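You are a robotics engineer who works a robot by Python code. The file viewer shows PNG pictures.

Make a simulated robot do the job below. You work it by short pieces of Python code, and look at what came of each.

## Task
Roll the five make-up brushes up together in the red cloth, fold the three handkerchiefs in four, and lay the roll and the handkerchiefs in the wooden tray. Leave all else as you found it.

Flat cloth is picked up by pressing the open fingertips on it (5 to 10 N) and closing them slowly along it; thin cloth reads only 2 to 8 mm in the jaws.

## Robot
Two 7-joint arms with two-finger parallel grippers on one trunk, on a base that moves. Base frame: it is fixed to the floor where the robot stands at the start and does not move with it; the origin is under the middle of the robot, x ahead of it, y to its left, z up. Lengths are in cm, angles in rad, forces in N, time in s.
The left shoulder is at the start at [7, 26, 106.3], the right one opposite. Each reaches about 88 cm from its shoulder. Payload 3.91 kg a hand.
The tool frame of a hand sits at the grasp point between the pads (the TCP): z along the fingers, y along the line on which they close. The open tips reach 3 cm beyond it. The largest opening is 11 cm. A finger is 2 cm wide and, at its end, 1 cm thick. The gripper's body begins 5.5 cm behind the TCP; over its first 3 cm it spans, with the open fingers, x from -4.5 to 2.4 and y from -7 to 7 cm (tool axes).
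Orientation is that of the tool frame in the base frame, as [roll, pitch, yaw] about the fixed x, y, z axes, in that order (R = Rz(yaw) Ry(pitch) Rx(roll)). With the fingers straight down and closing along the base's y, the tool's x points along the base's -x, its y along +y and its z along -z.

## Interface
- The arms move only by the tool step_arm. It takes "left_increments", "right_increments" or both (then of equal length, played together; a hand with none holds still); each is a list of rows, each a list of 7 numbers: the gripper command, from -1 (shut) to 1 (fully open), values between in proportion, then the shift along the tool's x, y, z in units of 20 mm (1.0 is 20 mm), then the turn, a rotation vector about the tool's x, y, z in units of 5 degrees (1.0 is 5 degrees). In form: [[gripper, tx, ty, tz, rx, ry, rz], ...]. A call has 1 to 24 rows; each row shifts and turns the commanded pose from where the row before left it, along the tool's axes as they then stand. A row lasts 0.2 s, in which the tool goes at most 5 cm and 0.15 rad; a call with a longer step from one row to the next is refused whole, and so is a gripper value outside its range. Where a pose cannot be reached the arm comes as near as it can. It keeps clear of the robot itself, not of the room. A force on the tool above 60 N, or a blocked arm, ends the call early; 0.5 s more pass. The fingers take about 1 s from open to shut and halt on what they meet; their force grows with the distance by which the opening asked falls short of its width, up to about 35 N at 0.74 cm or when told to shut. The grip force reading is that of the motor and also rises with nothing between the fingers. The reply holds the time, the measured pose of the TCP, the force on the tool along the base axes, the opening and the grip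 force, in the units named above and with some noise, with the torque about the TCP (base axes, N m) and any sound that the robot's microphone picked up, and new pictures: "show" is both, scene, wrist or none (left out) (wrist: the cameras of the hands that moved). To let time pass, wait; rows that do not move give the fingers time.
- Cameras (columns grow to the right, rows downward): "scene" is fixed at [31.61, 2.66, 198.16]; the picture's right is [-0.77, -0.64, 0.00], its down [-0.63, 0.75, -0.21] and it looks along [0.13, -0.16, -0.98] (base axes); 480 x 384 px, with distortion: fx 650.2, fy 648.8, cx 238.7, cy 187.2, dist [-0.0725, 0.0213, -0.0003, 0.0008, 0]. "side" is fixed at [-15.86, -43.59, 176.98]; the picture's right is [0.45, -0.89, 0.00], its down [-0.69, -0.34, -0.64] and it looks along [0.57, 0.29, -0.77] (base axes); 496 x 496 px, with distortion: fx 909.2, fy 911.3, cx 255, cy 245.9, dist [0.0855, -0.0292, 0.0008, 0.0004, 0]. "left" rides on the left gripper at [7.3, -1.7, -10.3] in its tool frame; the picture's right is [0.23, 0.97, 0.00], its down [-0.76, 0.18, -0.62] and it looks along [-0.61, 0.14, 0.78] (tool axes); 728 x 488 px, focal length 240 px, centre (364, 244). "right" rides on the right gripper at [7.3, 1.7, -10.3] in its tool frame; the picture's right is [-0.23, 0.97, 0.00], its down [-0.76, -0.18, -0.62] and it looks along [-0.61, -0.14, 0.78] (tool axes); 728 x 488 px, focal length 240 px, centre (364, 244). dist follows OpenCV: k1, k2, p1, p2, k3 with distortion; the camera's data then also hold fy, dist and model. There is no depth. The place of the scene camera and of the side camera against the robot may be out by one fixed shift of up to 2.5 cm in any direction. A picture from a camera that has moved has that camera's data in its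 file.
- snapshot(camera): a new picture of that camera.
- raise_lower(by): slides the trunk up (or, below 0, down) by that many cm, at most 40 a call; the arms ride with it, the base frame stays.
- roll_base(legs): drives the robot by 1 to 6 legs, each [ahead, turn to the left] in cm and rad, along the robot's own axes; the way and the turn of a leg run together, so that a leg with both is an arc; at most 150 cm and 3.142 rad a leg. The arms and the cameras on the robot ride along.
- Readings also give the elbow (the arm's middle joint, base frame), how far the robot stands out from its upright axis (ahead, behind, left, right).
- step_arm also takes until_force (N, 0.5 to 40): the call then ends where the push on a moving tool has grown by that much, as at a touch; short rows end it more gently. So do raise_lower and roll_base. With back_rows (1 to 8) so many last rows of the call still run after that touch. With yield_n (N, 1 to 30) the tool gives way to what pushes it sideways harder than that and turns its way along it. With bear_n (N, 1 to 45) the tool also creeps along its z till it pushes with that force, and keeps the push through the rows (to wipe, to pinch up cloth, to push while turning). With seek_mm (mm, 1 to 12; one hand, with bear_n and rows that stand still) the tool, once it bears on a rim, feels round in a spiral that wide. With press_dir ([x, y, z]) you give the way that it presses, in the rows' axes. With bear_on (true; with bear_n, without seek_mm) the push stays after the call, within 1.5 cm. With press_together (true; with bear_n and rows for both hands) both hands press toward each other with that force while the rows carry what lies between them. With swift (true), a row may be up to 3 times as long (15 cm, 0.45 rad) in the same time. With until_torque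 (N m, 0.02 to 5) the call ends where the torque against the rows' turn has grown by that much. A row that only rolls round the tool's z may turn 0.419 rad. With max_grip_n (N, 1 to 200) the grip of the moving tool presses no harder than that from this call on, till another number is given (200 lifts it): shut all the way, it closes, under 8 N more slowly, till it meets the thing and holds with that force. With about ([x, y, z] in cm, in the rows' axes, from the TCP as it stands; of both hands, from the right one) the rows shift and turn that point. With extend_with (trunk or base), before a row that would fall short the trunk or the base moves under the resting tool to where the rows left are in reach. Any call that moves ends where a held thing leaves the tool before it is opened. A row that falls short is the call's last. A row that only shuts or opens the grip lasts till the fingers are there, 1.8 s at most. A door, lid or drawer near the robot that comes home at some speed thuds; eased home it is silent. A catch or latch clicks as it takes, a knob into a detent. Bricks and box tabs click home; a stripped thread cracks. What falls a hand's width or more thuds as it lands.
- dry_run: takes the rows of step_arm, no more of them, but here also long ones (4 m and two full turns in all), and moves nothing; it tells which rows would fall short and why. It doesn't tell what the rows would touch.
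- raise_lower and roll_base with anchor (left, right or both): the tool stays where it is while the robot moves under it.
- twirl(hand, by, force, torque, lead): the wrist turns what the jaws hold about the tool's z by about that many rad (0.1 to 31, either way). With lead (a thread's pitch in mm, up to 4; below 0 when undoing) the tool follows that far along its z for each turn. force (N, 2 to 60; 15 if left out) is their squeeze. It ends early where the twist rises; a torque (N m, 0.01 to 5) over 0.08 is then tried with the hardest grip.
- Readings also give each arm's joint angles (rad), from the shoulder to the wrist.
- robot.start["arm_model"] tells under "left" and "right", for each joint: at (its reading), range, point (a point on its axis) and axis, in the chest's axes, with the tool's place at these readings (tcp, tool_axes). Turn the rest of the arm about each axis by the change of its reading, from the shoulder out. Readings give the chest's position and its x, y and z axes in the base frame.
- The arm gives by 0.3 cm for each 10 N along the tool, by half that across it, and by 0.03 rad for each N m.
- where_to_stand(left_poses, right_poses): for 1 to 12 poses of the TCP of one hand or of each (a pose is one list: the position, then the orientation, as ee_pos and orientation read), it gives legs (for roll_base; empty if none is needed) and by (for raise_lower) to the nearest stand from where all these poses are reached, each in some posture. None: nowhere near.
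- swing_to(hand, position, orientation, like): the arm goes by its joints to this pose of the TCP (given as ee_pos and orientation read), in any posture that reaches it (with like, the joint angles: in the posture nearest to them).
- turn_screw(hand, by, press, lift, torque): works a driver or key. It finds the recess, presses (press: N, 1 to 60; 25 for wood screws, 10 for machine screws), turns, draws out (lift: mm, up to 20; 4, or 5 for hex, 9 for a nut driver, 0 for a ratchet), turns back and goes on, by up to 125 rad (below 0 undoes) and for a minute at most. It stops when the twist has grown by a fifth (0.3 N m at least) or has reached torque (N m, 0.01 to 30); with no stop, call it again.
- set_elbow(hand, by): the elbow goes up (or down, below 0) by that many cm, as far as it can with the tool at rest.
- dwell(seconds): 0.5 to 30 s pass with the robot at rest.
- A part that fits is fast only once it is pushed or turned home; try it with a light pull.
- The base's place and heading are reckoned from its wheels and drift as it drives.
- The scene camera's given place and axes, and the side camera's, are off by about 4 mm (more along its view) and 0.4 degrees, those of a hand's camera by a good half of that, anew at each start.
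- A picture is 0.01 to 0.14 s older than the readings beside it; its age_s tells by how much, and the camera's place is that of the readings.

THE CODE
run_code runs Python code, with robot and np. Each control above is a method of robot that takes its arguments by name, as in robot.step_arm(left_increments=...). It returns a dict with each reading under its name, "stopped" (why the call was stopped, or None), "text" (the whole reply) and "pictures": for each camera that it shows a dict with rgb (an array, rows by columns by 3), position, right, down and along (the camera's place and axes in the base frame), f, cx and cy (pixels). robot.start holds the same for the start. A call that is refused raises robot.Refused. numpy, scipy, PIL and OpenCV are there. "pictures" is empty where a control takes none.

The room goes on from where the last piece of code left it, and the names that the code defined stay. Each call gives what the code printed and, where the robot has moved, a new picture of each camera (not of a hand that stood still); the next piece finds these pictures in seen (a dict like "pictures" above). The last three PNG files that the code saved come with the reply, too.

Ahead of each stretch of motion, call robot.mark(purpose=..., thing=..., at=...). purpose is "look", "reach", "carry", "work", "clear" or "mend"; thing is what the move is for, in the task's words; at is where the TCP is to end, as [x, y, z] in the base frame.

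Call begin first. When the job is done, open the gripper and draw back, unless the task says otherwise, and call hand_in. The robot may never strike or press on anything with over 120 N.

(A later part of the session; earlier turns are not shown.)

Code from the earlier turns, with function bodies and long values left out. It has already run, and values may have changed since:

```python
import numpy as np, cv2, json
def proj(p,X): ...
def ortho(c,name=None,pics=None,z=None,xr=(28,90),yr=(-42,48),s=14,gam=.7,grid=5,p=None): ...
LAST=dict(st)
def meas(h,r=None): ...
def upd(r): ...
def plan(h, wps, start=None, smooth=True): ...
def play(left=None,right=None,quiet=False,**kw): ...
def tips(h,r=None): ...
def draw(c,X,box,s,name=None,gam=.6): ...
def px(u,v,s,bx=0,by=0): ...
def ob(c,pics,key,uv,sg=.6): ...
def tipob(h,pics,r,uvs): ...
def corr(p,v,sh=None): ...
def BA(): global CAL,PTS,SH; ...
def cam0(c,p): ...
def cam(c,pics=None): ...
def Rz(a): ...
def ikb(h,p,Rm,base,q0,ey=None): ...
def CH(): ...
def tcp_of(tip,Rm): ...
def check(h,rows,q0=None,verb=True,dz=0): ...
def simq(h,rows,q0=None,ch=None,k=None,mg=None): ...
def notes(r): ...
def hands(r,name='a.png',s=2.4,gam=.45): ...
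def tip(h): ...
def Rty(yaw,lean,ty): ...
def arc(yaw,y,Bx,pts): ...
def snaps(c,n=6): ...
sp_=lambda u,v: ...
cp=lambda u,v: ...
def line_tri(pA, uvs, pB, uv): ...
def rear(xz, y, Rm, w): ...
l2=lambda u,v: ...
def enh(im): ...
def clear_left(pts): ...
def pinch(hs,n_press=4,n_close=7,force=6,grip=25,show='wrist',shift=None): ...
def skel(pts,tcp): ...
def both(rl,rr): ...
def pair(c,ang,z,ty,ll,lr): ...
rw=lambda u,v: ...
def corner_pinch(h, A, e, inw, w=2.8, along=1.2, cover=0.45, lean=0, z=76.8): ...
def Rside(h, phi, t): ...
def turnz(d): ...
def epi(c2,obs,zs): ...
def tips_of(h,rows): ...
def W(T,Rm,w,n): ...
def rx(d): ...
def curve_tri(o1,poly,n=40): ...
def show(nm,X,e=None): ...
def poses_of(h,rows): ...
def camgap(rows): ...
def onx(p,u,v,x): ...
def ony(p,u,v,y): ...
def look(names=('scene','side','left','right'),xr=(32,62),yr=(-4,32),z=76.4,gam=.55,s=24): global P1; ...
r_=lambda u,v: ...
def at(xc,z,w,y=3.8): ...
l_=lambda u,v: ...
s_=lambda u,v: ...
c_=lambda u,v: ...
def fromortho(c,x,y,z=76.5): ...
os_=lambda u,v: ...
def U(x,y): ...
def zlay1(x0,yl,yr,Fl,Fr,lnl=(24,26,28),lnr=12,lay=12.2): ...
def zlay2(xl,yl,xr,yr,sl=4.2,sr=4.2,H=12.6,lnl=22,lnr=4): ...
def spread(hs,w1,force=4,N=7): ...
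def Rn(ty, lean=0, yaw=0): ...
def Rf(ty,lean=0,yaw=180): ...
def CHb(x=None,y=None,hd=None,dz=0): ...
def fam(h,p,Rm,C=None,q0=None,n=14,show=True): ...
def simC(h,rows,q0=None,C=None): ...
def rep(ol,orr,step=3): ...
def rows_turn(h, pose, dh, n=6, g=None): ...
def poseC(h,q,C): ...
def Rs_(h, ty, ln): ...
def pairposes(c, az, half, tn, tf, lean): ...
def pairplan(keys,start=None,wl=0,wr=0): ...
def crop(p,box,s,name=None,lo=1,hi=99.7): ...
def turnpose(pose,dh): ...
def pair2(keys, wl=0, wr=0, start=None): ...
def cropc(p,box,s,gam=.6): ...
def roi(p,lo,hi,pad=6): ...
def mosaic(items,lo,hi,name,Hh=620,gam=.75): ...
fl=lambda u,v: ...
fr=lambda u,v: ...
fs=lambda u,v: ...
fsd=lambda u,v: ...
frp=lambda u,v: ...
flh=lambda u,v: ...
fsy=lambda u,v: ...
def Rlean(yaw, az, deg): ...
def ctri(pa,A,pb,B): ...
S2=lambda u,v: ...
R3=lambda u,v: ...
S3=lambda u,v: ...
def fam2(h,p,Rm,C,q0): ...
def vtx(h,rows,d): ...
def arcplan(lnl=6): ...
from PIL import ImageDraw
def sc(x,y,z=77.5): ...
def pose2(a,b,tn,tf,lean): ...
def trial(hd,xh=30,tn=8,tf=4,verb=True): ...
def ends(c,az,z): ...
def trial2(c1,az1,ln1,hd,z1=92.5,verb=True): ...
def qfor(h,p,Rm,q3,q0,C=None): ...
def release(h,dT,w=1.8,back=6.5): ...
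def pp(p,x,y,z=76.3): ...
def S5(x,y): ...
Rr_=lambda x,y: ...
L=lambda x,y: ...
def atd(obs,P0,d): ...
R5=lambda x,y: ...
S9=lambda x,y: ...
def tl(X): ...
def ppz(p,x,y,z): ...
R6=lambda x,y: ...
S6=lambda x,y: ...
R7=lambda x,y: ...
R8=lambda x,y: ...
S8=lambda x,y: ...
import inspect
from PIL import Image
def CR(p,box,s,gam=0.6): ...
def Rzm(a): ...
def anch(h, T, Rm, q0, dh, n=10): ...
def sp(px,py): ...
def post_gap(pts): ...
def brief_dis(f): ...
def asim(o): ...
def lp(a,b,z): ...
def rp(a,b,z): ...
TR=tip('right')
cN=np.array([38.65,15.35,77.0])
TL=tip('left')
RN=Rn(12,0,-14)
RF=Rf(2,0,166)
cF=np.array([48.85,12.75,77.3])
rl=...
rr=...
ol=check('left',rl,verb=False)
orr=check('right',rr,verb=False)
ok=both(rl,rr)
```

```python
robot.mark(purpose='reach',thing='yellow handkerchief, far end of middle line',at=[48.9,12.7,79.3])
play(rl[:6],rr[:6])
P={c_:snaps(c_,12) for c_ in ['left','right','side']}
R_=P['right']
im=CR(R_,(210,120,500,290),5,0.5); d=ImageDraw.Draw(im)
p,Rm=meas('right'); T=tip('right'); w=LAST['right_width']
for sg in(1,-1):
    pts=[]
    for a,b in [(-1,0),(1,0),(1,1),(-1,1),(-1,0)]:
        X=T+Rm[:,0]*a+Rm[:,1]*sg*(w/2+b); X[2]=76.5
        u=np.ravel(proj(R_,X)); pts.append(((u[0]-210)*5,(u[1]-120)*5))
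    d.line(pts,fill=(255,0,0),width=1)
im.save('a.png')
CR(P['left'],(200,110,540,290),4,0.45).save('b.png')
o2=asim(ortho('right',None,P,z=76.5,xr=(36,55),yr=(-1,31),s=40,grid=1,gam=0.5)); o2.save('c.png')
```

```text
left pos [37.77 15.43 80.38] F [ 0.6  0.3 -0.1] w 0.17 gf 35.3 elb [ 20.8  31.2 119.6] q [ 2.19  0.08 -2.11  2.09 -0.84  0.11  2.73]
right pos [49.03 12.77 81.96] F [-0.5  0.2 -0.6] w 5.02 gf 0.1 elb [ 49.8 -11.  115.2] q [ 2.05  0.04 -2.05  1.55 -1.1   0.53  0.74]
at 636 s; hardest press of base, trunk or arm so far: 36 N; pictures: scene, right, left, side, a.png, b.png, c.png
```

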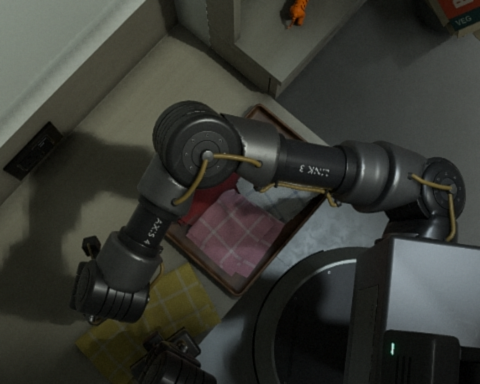

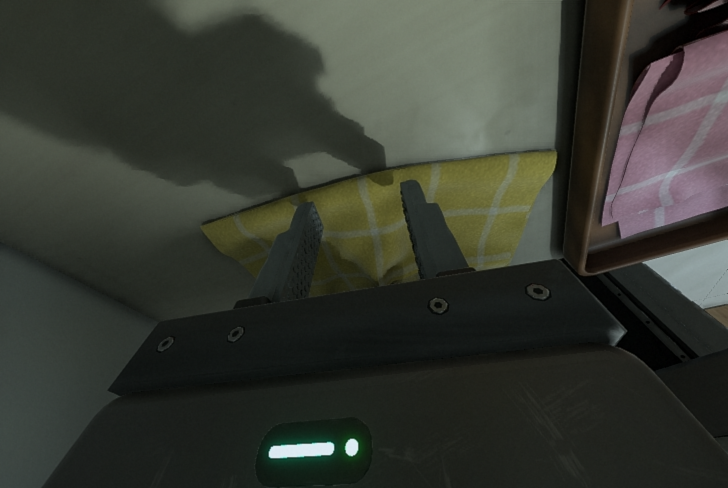

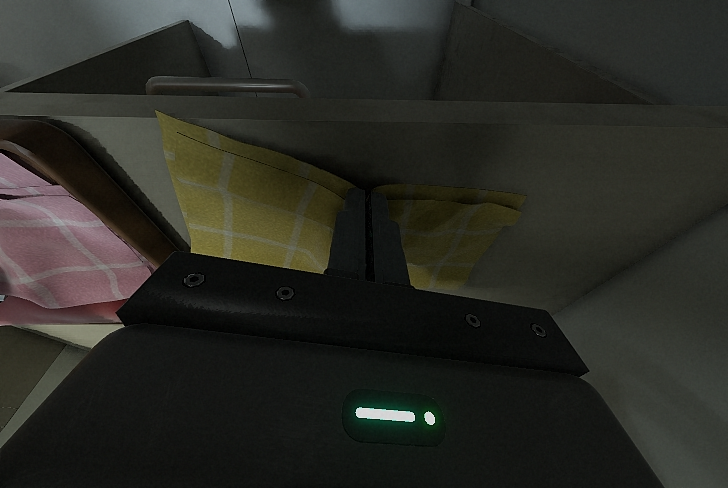

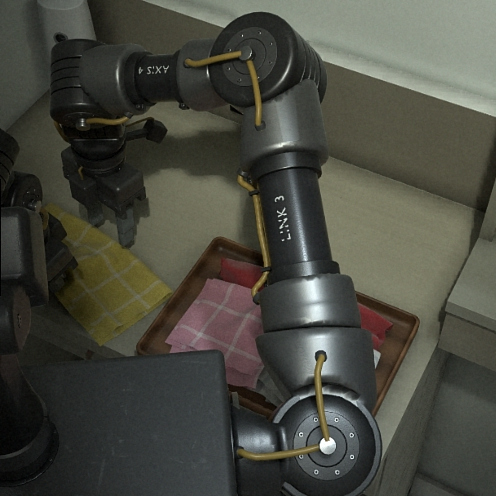

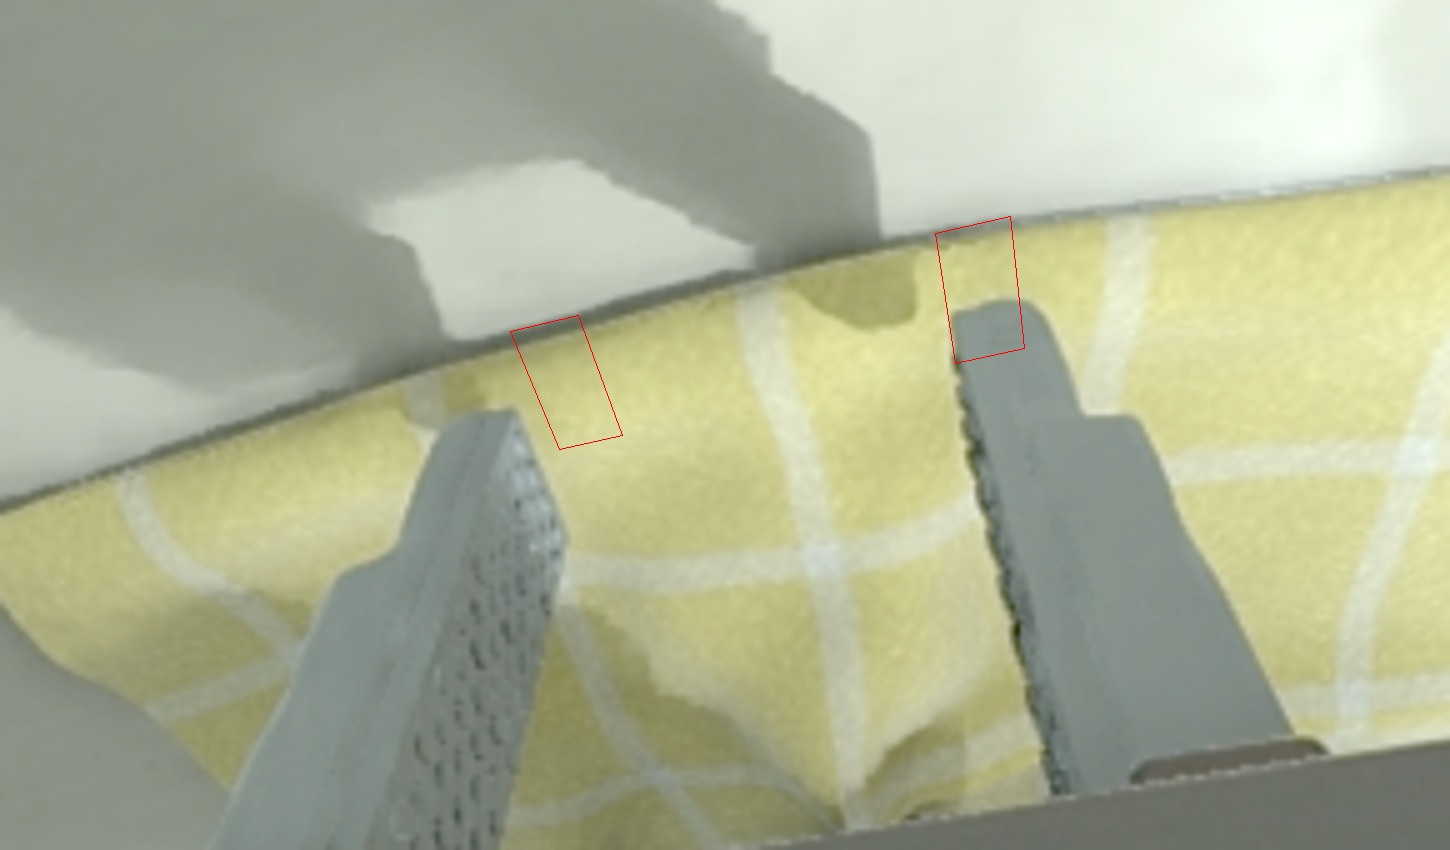

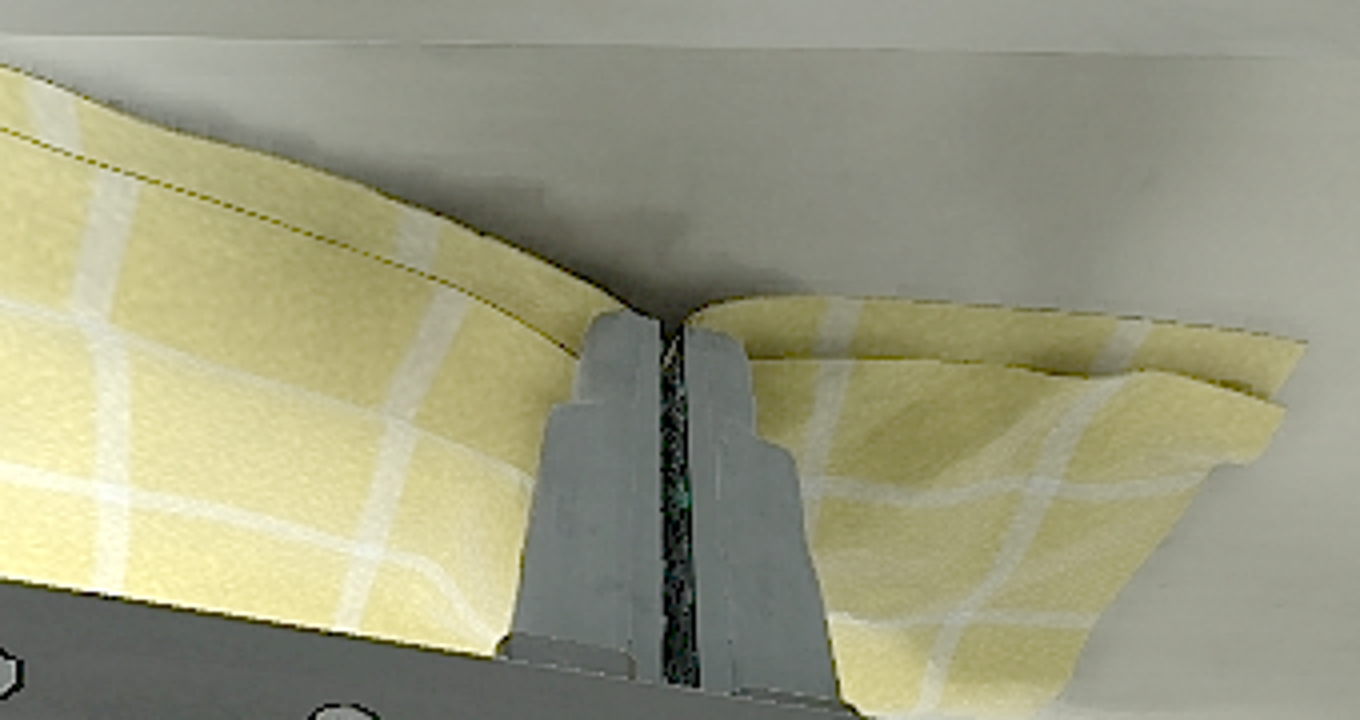

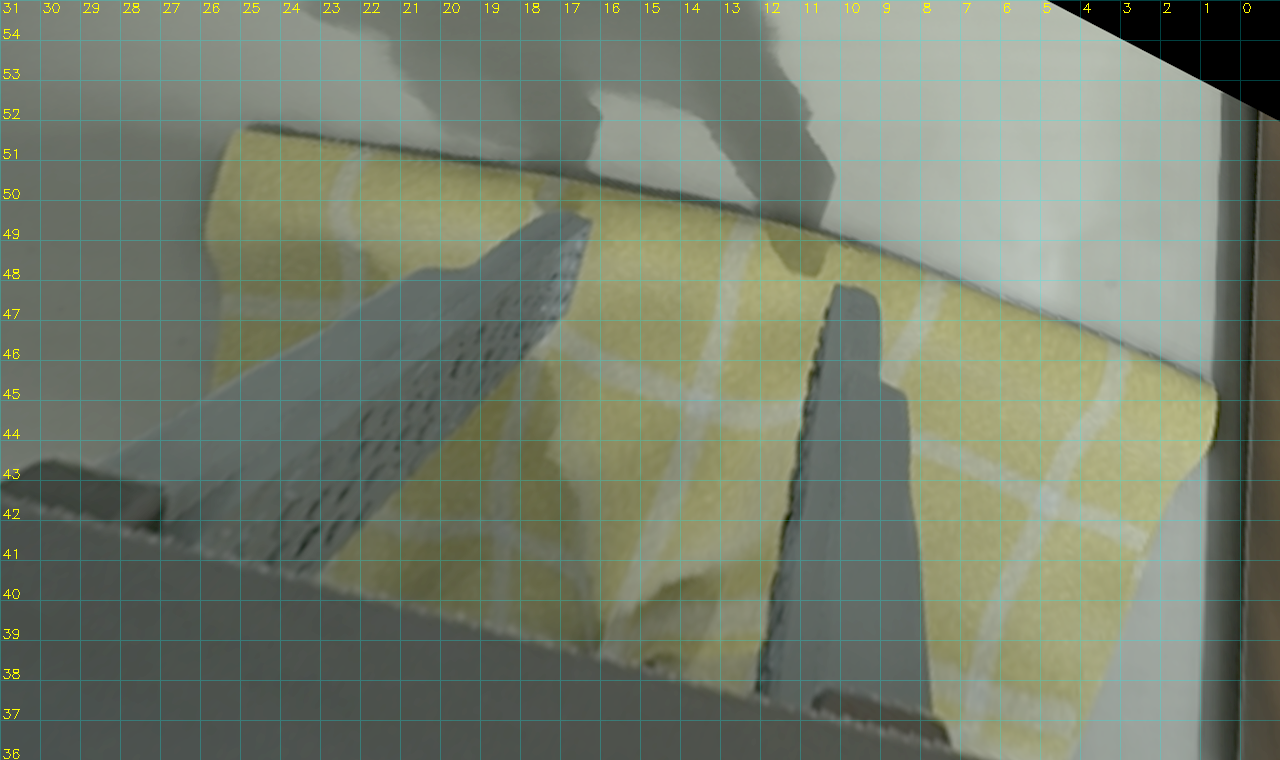

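```python
RF=Rf(3,0,166); cF=np.array([48.55,12.8,76.9])
rr=plan('right',[W(cF,RF,5.0,3)]); rl=[[-1,0,0,0,0,0,0]]*3
ok=both(rl,rr)
if ok:
    play(None,rr,quiet=True)
    r=pinch(['right'],n_press=3,n_close=12,force=9,grip=30)
    P={c_:snaps(c_,12) for c_ in ['left','right','side']}
    a=CR(P['left'],(200,110,540,290),3,0.45); b=CR(P['right'],(200,110,540,290),3,0.5)
    im=Image.new('RGB',(1020,1080)); im.paste(a,(0,0)); im.paste(b,(0,540)); im.save('a.png')
    CR(P['side'],(30,190,200,355),6,0.55).save('b.png')
    print(LAST['left_width'],LAST['right_width'])
```

```text
left: end elbow [ 20.84  31.53 119.34] q [ 2.18  0.09 -2.1   2.09 -0.85  0.11  2.73] err 0.00 elbow ymax/xmax 31.5/20.8 gaps wall/dryer [ 3.37 12.61]
right: end elbow [ 50.33 -10.67 113.89] q [ 2.01  0.04 -2.06  1.56 -1.08  0.49  0.76] err 0.00 elbow ymax/xmax -10.7/50.3
arm-arm min 13.0 end 13.0
dry: every row is in reach
right pos [48.64 12.86 79.12] F [ 0.9  0.3 10.7] w 0.23 gf 35.2 elb [ 50.6 -10.6 113.2] q [ 1.99  0.04 -2.05  1.56 -1.08  0.47  0.76]
0.17 0.23
at 643 s; hardest press of base, trunk or arm so far: 36 N; pictures: scene, right, side, a.png, b.png
```

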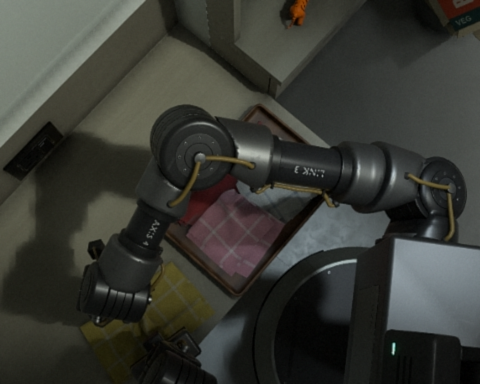

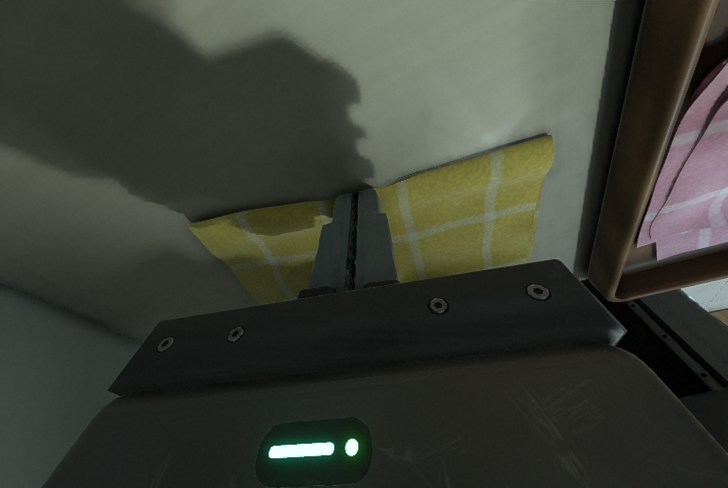

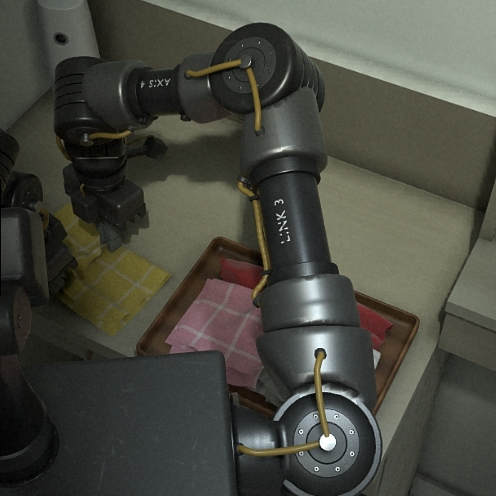

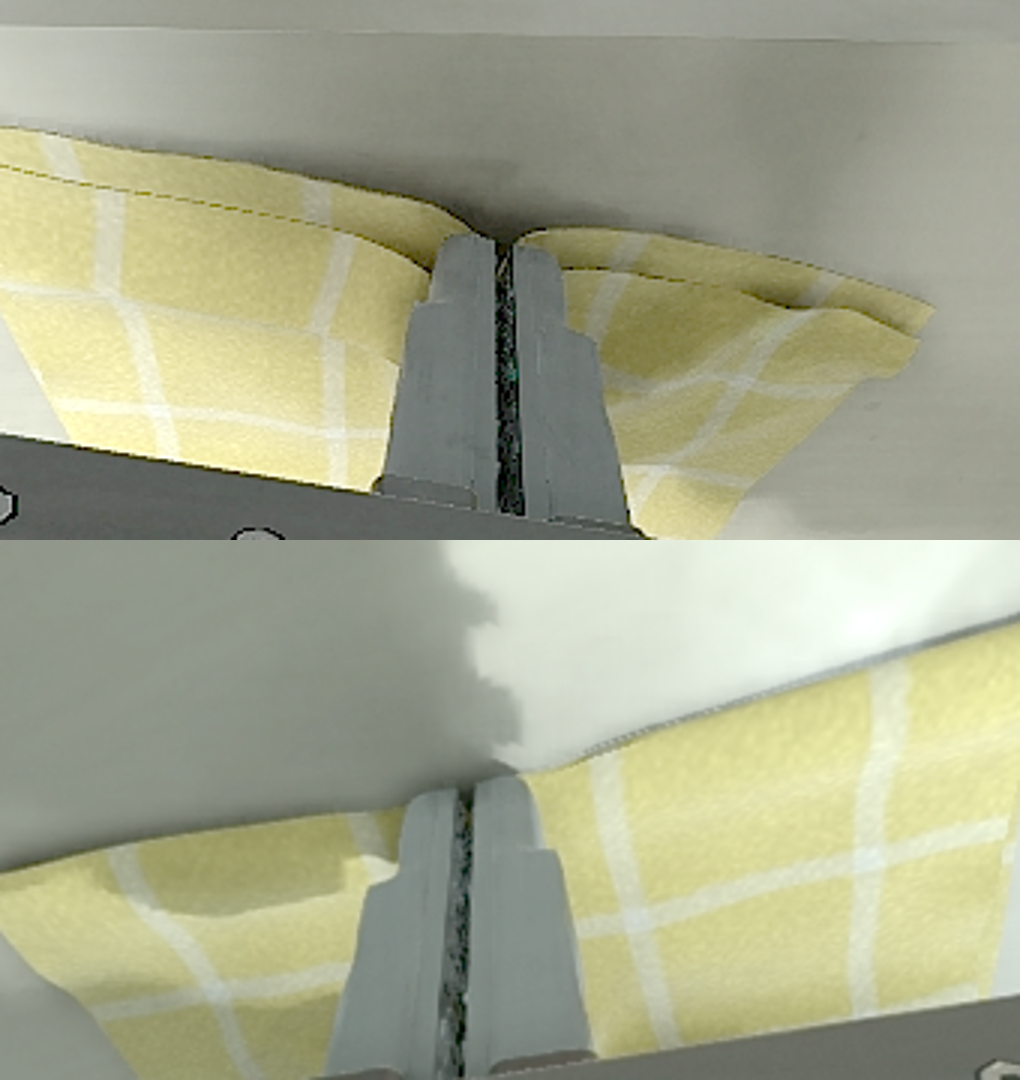

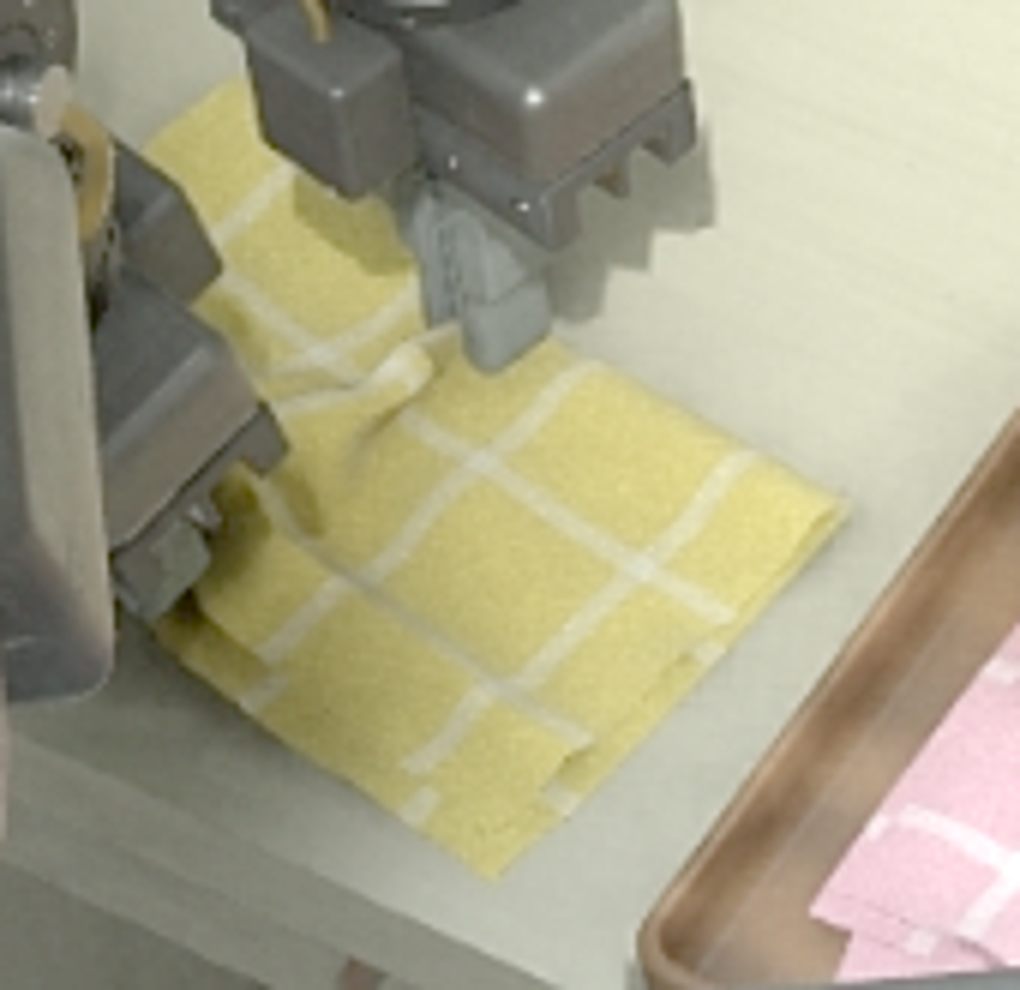

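```python
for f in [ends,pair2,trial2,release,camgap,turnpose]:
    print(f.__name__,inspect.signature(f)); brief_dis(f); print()
print(tip('left'),tip('right'))
```

```text
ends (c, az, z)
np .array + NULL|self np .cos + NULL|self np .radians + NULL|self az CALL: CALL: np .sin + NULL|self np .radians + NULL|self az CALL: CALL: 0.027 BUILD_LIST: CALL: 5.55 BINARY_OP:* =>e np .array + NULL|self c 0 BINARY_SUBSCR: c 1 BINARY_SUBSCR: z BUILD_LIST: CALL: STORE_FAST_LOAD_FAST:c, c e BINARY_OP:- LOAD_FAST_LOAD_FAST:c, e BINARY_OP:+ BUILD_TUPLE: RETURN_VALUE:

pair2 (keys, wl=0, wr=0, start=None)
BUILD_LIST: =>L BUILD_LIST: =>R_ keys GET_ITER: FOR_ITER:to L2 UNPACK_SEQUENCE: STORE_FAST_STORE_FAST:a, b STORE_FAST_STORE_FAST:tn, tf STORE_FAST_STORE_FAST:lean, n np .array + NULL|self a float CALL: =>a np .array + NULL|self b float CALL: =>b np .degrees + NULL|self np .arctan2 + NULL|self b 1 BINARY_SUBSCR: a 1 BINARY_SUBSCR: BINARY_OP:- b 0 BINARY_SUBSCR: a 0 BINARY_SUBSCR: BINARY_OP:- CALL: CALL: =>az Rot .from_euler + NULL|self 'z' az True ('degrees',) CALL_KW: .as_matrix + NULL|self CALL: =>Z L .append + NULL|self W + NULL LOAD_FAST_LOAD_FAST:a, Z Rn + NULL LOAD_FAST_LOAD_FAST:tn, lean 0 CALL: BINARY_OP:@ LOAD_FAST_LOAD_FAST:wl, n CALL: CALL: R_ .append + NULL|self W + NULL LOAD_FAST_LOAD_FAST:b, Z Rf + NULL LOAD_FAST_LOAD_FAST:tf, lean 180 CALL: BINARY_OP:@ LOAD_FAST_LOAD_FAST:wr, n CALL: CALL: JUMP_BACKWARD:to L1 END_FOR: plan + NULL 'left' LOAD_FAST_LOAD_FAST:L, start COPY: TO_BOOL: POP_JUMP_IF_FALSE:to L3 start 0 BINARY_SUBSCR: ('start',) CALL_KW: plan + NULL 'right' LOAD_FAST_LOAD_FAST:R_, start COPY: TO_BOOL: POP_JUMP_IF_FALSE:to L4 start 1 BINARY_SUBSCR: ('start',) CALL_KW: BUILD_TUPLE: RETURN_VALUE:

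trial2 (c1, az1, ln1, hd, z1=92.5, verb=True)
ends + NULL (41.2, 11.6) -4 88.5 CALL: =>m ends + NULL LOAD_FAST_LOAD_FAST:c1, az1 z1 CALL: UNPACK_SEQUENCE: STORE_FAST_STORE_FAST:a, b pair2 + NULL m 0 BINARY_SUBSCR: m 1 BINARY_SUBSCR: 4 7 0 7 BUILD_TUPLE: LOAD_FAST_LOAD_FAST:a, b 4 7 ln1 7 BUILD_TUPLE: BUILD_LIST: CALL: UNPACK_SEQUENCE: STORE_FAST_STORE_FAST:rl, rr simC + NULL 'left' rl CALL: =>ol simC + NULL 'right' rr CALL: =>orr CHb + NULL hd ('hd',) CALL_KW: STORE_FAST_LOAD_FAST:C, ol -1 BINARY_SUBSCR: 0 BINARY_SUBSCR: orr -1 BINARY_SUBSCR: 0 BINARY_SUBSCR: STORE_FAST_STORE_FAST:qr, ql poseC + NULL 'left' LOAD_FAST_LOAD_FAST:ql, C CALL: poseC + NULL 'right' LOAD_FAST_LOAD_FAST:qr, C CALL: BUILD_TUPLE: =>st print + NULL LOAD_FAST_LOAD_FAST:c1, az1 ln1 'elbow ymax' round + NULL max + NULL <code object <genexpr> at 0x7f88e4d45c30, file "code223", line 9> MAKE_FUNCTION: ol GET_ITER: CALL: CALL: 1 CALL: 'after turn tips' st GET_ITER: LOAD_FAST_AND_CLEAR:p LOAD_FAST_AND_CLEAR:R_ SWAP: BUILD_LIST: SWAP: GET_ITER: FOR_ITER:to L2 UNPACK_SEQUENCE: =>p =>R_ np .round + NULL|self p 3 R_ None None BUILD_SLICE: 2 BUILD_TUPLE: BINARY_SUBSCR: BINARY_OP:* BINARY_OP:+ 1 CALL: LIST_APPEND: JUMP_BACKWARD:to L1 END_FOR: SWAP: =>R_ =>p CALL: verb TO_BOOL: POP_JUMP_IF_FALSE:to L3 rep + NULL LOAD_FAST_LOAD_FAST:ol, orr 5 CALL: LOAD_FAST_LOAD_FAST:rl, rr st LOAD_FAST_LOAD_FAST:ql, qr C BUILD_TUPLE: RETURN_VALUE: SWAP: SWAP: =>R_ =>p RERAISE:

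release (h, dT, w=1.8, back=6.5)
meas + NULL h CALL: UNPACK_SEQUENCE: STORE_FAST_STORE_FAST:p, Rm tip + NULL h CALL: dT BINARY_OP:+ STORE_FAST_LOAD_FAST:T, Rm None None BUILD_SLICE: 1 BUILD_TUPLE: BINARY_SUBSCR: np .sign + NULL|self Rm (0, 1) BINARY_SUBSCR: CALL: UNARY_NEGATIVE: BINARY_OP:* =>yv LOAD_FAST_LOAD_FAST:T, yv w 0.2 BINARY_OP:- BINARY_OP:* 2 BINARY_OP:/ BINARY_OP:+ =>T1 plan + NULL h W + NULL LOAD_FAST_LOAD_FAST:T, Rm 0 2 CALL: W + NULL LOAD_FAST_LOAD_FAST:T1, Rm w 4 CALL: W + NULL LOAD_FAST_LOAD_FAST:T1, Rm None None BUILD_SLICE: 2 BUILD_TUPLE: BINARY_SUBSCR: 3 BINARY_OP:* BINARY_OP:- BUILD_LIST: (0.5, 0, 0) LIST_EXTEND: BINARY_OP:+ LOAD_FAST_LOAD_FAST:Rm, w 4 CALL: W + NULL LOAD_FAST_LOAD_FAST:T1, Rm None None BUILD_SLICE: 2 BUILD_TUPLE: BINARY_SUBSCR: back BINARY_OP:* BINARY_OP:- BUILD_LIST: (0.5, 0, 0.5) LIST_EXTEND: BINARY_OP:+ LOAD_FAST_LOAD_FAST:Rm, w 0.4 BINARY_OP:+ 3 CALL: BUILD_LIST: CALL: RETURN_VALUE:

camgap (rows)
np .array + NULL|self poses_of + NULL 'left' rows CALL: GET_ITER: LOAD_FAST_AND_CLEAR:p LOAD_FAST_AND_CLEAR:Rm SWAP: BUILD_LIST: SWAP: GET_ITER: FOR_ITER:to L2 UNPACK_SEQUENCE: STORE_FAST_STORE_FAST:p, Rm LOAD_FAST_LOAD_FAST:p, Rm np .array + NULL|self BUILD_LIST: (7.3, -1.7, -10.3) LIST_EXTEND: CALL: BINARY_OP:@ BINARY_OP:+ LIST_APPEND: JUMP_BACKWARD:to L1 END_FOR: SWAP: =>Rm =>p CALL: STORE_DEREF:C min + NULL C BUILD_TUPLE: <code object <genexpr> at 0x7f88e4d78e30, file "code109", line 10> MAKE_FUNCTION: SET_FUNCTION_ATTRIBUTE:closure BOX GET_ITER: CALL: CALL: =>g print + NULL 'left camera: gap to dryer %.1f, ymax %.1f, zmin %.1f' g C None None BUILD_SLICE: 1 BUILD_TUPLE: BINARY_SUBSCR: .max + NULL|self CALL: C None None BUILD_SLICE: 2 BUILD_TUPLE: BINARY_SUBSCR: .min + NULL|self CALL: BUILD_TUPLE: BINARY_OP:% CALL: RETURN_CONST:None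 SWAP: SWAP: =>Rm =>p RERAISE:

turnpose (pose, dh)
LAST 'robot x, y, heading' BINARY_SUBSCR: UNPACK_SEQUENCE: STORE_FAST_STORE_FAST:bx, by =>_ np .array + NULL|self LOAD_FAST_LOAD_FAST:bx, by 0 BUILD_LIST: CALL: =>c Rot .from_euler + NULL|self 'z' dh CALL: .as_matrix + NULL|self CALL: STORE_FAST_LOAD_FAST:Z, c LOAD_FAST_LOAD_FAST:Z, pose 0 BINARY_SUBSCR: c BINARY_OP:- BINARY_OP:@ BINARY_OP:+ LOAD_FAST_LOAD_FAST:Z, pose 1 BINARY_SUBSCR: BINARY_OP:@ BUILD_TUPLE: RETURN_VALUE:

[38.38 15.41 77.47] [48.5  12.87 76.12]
at 643 s; hardest press of base, trunk or arm so far: 36 N; pictures: none, as the robot has not moved
```

```python
def ends2(c,az,z,sp=10.55,dz=0.0):
    e=np.array([np.cos(np.radians(az)),np.sin(np.radians(az)),dz])*sp/2
    c=np.array([c[0],c[1],z]); return c-e,c+e
k1=[(*ends2((43.3,14.1),-14,82),8,6.5,0,5),(*ends2((41.5,11.5),-17,88.5),7,7.5,0,5),(*ends2((37,5),-30,92.3),6,8,5,7)]
rl,rr=pair2(k1)
ol=simC('left',rl); orr=simC('right',rr); rep(ol,orr,3); print(both(rl,rr), min(clear_left(x[1])[1] for x in ol))
bx,by,hd=LAST['robot x, y, heading']
C05=CHb(x=bx,y=by,hd=hd-0.5)
st=(poseC('left',ol[-1][0],C05),poseC('right',orr[-1][0],C05))
print([np.round(p+3*R_[:,2],1) for p,R_ in st])
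def laykeys(yc,sp=10.55):
    K=[(*ends2((35.3,yc+3),-77,92.2),8,6,14,5),(*ends2((29.4,yc),-90,90.4),9,5,23,5)]
    for x,z,ln,n in [(28.9,86.2,24,3),(37,85.5,27,7),(40.8,84.0,30,4),(44,81.8,33,5),(45.3,80.6,35,4)]:
        K.append((*ends2((x,yc),-90,z),9,5,ln,n))
    return K
r2l,r2r=pair2(laykeys(-20.8),start=st)
o2l=simC('left',r2l,q0=ol[-1][0],C=C05); o2r=simC('right',r2r,q0=orr[-1][0],C=C05); rep(o2l,o2r,3)
print(min(clear_left(x[1])[1] for x in o2l),min(post_gap(x[1]) for x in o2r))
```

```text
0 [ 2.19  0.09 -2.1   2.08 -0.84  0.14  2.72] [ 21.  31. 120.] 0.0 | [ 1.99  0.05 -2.05  1.56 -1.08  0.48  0.75] [ 51. -11. 113.] 0.0 12.9
3 [ 2.23  0.12 -2.06  2.04 -0.86  0.28  2.68] [ 19.  32. 121.] 0.0 | [ 2.06  0.07 -2.02  1.54 -1.1   0.58  0.72] [ 50. -12. 116.] 0.0 13.0
6 [ 2.3   0.13 -2.01  2.01 -0.89  0.4   2.66] [ 17.  31. 123.] 0.0 | [ 2.13  0.1  -1.98  1.55 -1.14  0.66  0.73] [ 50. -14. 118.] 0.0 13.1
9 [ 2.37  0.13 -1.94  2.02 -0.91  0.5   2.67] [ 16.  30. 126.] 0.0 | [ 2.19  0.16 -1.92  1.64 -1.17  0.7   0.8 ] [ 50. -16. 120.] 0.0 13.1
12 [ 2.41  0.14 -1.87  2.04 -0.9   0.58  2.65] [ 15.  30. 127.] 0.0 | [ 2.24  0.24 -1.85  1.78 -1.21  0.73  0.98] [ 50. -20. 122.] 0.0 13.0
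15 [ 2.43  0.15 -1.81  2.06 -0.88  0.64  2.63] [ 14.  30. 127.] 0.0 | [ 2.28  0.31 -1.79  1.92 -1.21  0.76  1.17] [ 50. -23. 123.] 0.0 13.0
16 [ 2.42  0.15 -1.81  2.06 -0.87  0.65  2.6 ] [ 14.  30. 127.] 0.0 | [ 2.28  0.31 -1.79  1.93 -1.21  0.77  1.21] [ 50. -23. 123.] 0.0 13.0
left: end elbow [ 14.13  29.68 127.07] q [ 2.42  0.15 -1.81  2.06 -0.87  0.65  2.6 ] err 0.00 elbow ymax/xmax 31.7/20.6 gaps wall/dryer [ 3.16 11.1 ]
right: end elbow [ 50.04 -22.73 122.64] q [ 2.28  0.31 -1.79  1.93 -1.21  0.77  1.21] err 0.00 elbow ymax/xmax -10.9/50.6
arm-arm min 12.9 end 13.0
dry: every row is in reach
True 11.101359747840075
[array([37.8, -9.5, 92.3]), array([ 43.2, -18.6,  92.3])]
0 [ 2.41  0.16 -1.81  2.05 -0.86  0.67  2.54] [ 33.  19. 127.] 0.0 | [ 2.28  0.32 -1.79  1.93 -1.22  0.79  1.27] [ 39. -45. 123.] 0.0 12.9
3 [ 2.37  0.14 -1.77  2.03 -0.79  0.73  2.42] [ 34.  18. 126.] 0.0 | [ 2.28  0.41 -1.73  2.1  -1.2   0.85  1.58] [ 38. -48. 122.] 0.0 12.9
6 [ 2.32  0.1  -1.74  2.01 -0.74  0.79  2.36] [ 35.  17. 124.] 0.0 | [ 2.26  0.52 -1.65  2.27 -1.14  0.91  1.88] [ 37. -52. 121.] 0.0 13.0
9 [ 2.26  0.05 -1.73  2.   -0.69  0.83  2.3 ] [ 37.  15. 123.] 0.0 | [ 2.21  0.61 -1.62  2.39 -1.05  0.92  2.14] [ 37. -55. 118.] 0.0 13.0
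12 [ 2.18  0.02 -1.78  2.04 -0.68  0.73  2.29] [ 39.  14. 120.] 0.0 | [ 2.12  0.59 -1.66  2.45 -1.02  0.79  2.15] [ 39. -54. 116.] 0.0 13.0
15 [ 2.17  0.02 -1.83  1.96 -0.69  0.78  2.21] [ 39.  14. 120.] 0.0 | [ 2.1   0.58 -1.71  2.35 -1.08  0.81  2.02] [ 40. -54. 116.] 0.0 13.0
18 [ 2.16 -0.   -1.91  1.8  -0.7   0.89  2.07] [ 39.  13. 119.] 0.0 | [ 2.1   0.55 -1.79  2.17 -1.17  0.84  1.81] [ 40. -53. 115.] 0.0 13.0
21 [ 2.14 -0.04 -1.99  1.67 -0.71  0.98  1.96] [ 40.  12. 118.] 0.0 | [ 2.08  0.5  -1.87  2.02 -1.22  0.88  1.64] [ 41. -51. 115.] 0.0 13.0
24 [ 2.11 -0.08 -2.07  1.54 -0.7   1.06  1.88] [ 40.  11. 117.] 0.0 | [ 2.07  0.45 -1.96  1.89 -1.23  0.91  1.51] [ 42. -49. 115.] 0.0 13.0
27 [ 2.07 -0.12 -2.14  1.44 -0.69  1.12  1.82] [ 41.   9. 115.] 0.0 | [ 2.05  0.4  -2.05  1.78 -1.22  0.95  1.41] [ 43. -48. 114.] 0.0 13.0
30 [ 2.04 -0.15 -2.19  1.35 -0.68  1.18  1.78] [ 41.   8. 114.] 0.0 | [ 2.04  0.35 -2.12  1.69 -1.21  0.99  1.34] [ 44. -46. 114.] 0.0 13.0
32 [ 2.02 -0.17 -2.21  1.32 -0.69  1.21  1.76] [ 41.   8. 114.] 0.0 | [ 2.03  0.33 -2.14  1.66 -1.21  1.01  1.31] [ 44. -45. 114.] 0.0 13.0
7.443980438956767 2.3851717771779635
at 643 s; hardest press of base, trunk or arm so far: 36 N; pictures: scene, side
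```

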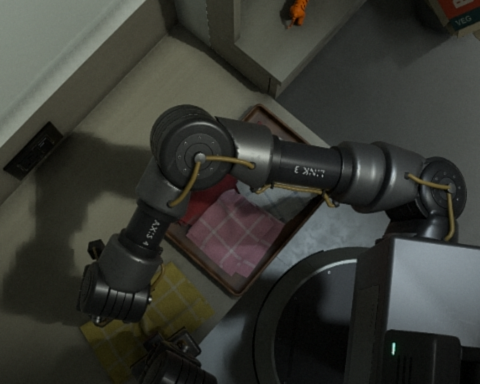

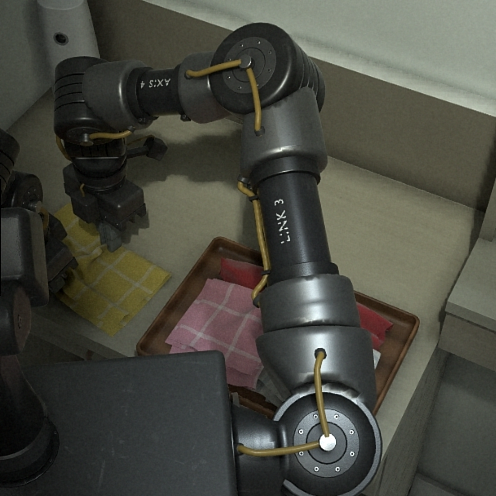

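```python
for yc in (-15.5,-18):
    r2l,r2r=pair2(laykeys(yc),start=st)
    o2l=simC('left',r2l,q0=ol[-1][0],C=C05); o2r=simC('right',r2r,q0=orr[-1][0],C=C05)
    print(yc,min(clear_left(x[1])[1] for x in o2l),min(post_gap(x[1]) for x in o2r))
robot.mark(purpose='work',thing='yellow handkerchief, second fold',at=[46.6,10,91.5])
play(rl[:10],rr[:10])
P={c_:snaps(c_,8) for c_ in ['left','right','side']}
a=CR(P['left'],(230,110,500,290),4,0.45); b=CR(P['right'],(230,110,500,290),4,0.5)
im=Image.new('RGB',(1080,1440)); im.paste(a,(0,0)); im.paste(b,(0,720)); im.save('a.png')
CR(P['side'],(10,150,200,345),5,0.55).save('b.png')
```

```text
-15.5 4.372918185691957 6.8352542455256495
-18 5.608715498204922 4.770601607420967
left pos [36.22 13.15 91.47] F [ 0.1  0.4 -0.4] w 0.17 gf 34.8 elb [ 15.4  29.6 126.2] q [ 2.4   0.13 -1.99  2.02 -0.86  0.51  2.68]
right pos [47.    9.84 91.05] F [ 0.   0.4 -0.6] w 0.23 gf 35.1 elb [ 49.8 -16.1 119.8] q [ 2.18  0.15 -1.91  1.63 -1.2   0.69  0.78]
at 648 s; hardest press of base, trunk or arm so far: 36 N; pictures: scene, right, left, side, a.png, b.png
```

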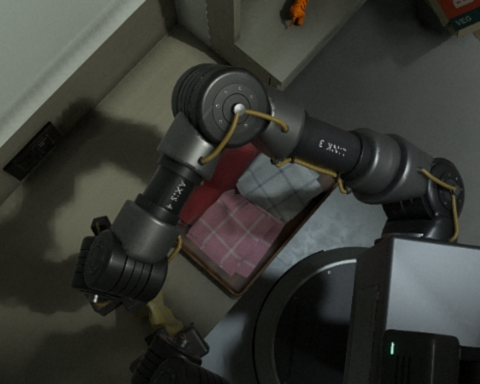

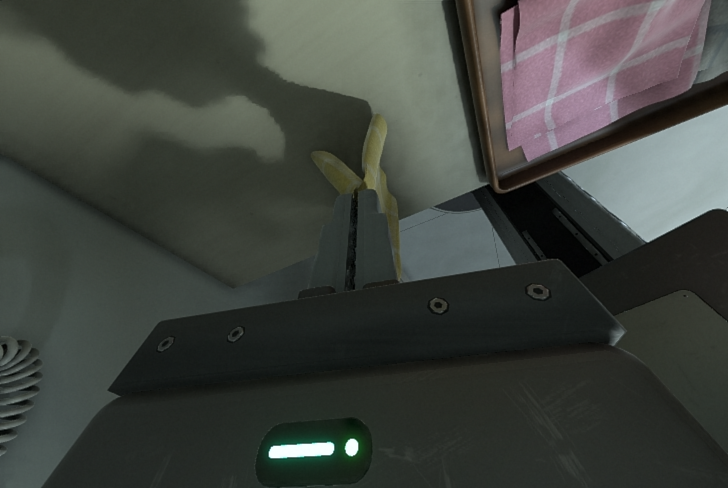

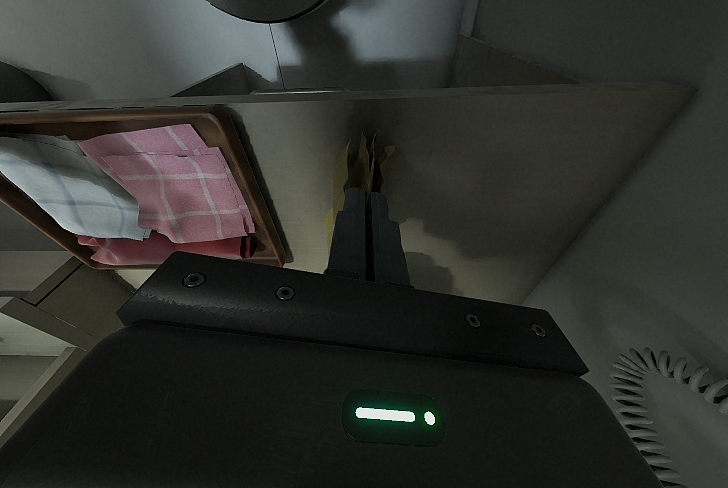

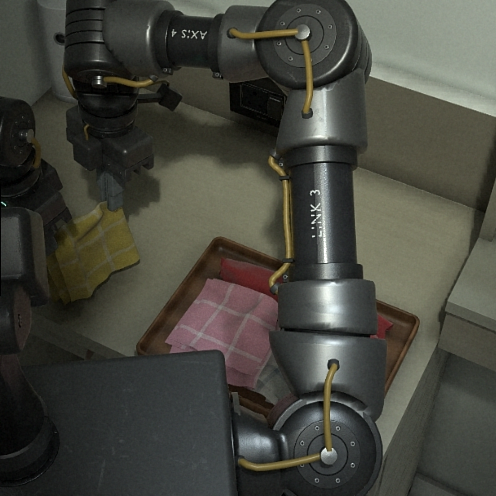

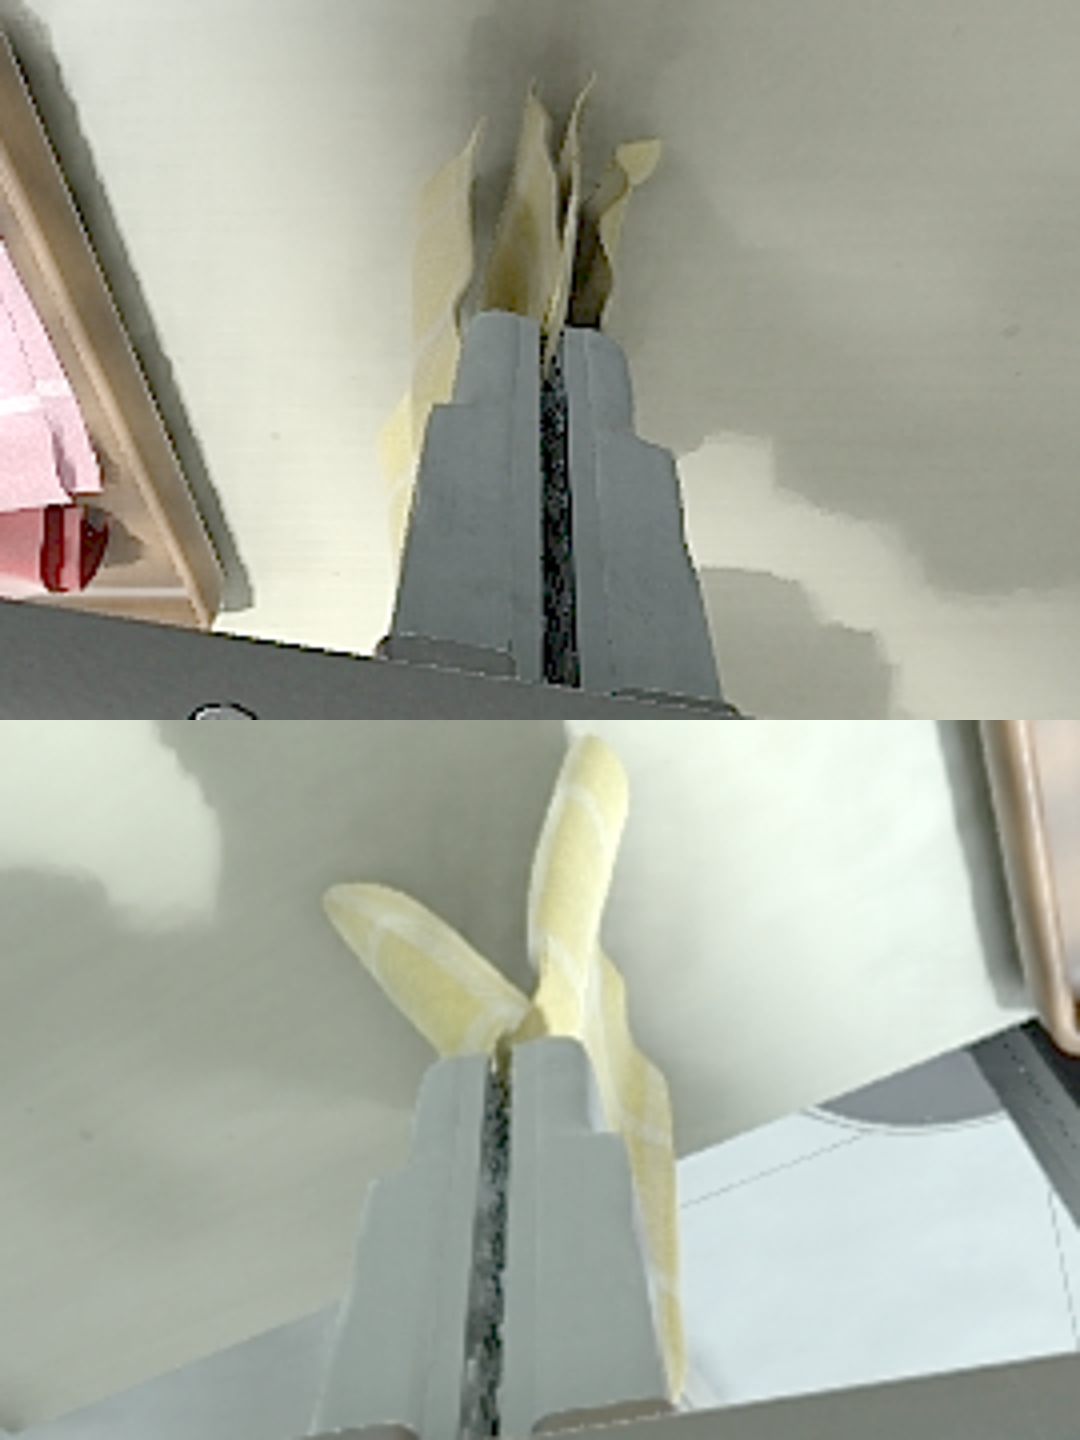

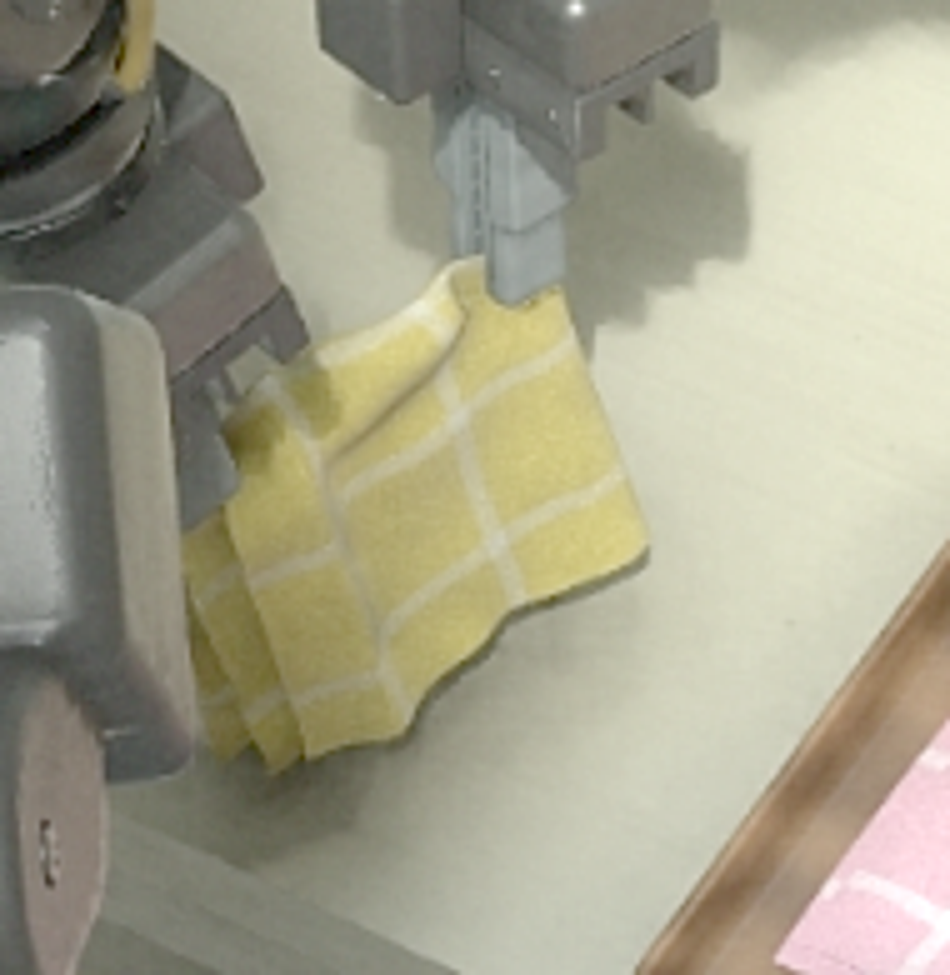

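```python
rl,rr=pair2([(*ends2((37,5),-30,92.3),6,8,5,7)])
ol=simC('left',rl); ok=both(rl,rr)
if ok and max(x[1][3][1] for x in ol)<33:
    robot.mark(purpose='carry',thing='yellow handkerchief',at=[43.5,-19,95.3])
    play(rl,rr,quiet=True)
    upd(robot.roll_base(legs=[[0,-0.5]]))
    print(LAST['stopped'],LAST['robot x, y, heading'],tip('left'),tip('right'),LAST['left_width'],LAST['right_width'],LAST['left_elbow'])
    P={c_:snaps(c_,10) for c_ in ['left','right','side','scene']}
    o1=asim(ortho('left',None,P,z=78,xr=(28,60),yr=(-35,5),s=24,grid=2,gam=0.5)); o1.save('a.png')
    o2=asim(ortho('right',None,P,z=78,xr=(28,60),yr=(-35,5),s=24,grid=2,gam=0.5)); o2.save('b.png')
```

```text
left: end elbow [ 13.57  29.17 127.74] q [ 2.46  0.14 -1.85  2.07 -0.82  0.66  2.61] err 0.00 elbow ymax/xmax 29.7/15.2 gaps wall/dryer [ 5.15 13.41]
right: end elbow [ 50.13 -22.67 122.54] q [ 2.28  0.31 -1.78  1.93 -1.22  0.77  1.21] err 0.00 elbow ymax/xmax -16.6/50.2
arm-arm min 12.9 end 12.9
dry: every row is in reach
None [1.46, -11.52, 0.067] [37.84 -8.9  92.23] [ 43.49 -17.87  92.32] 0.17 0.23 [31.3, 18.7, 127.8]
at 653 s; hardest press of base, trunk or arm so far: 36 N; pictures: scene, right, left, side, a.png, b.png
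```

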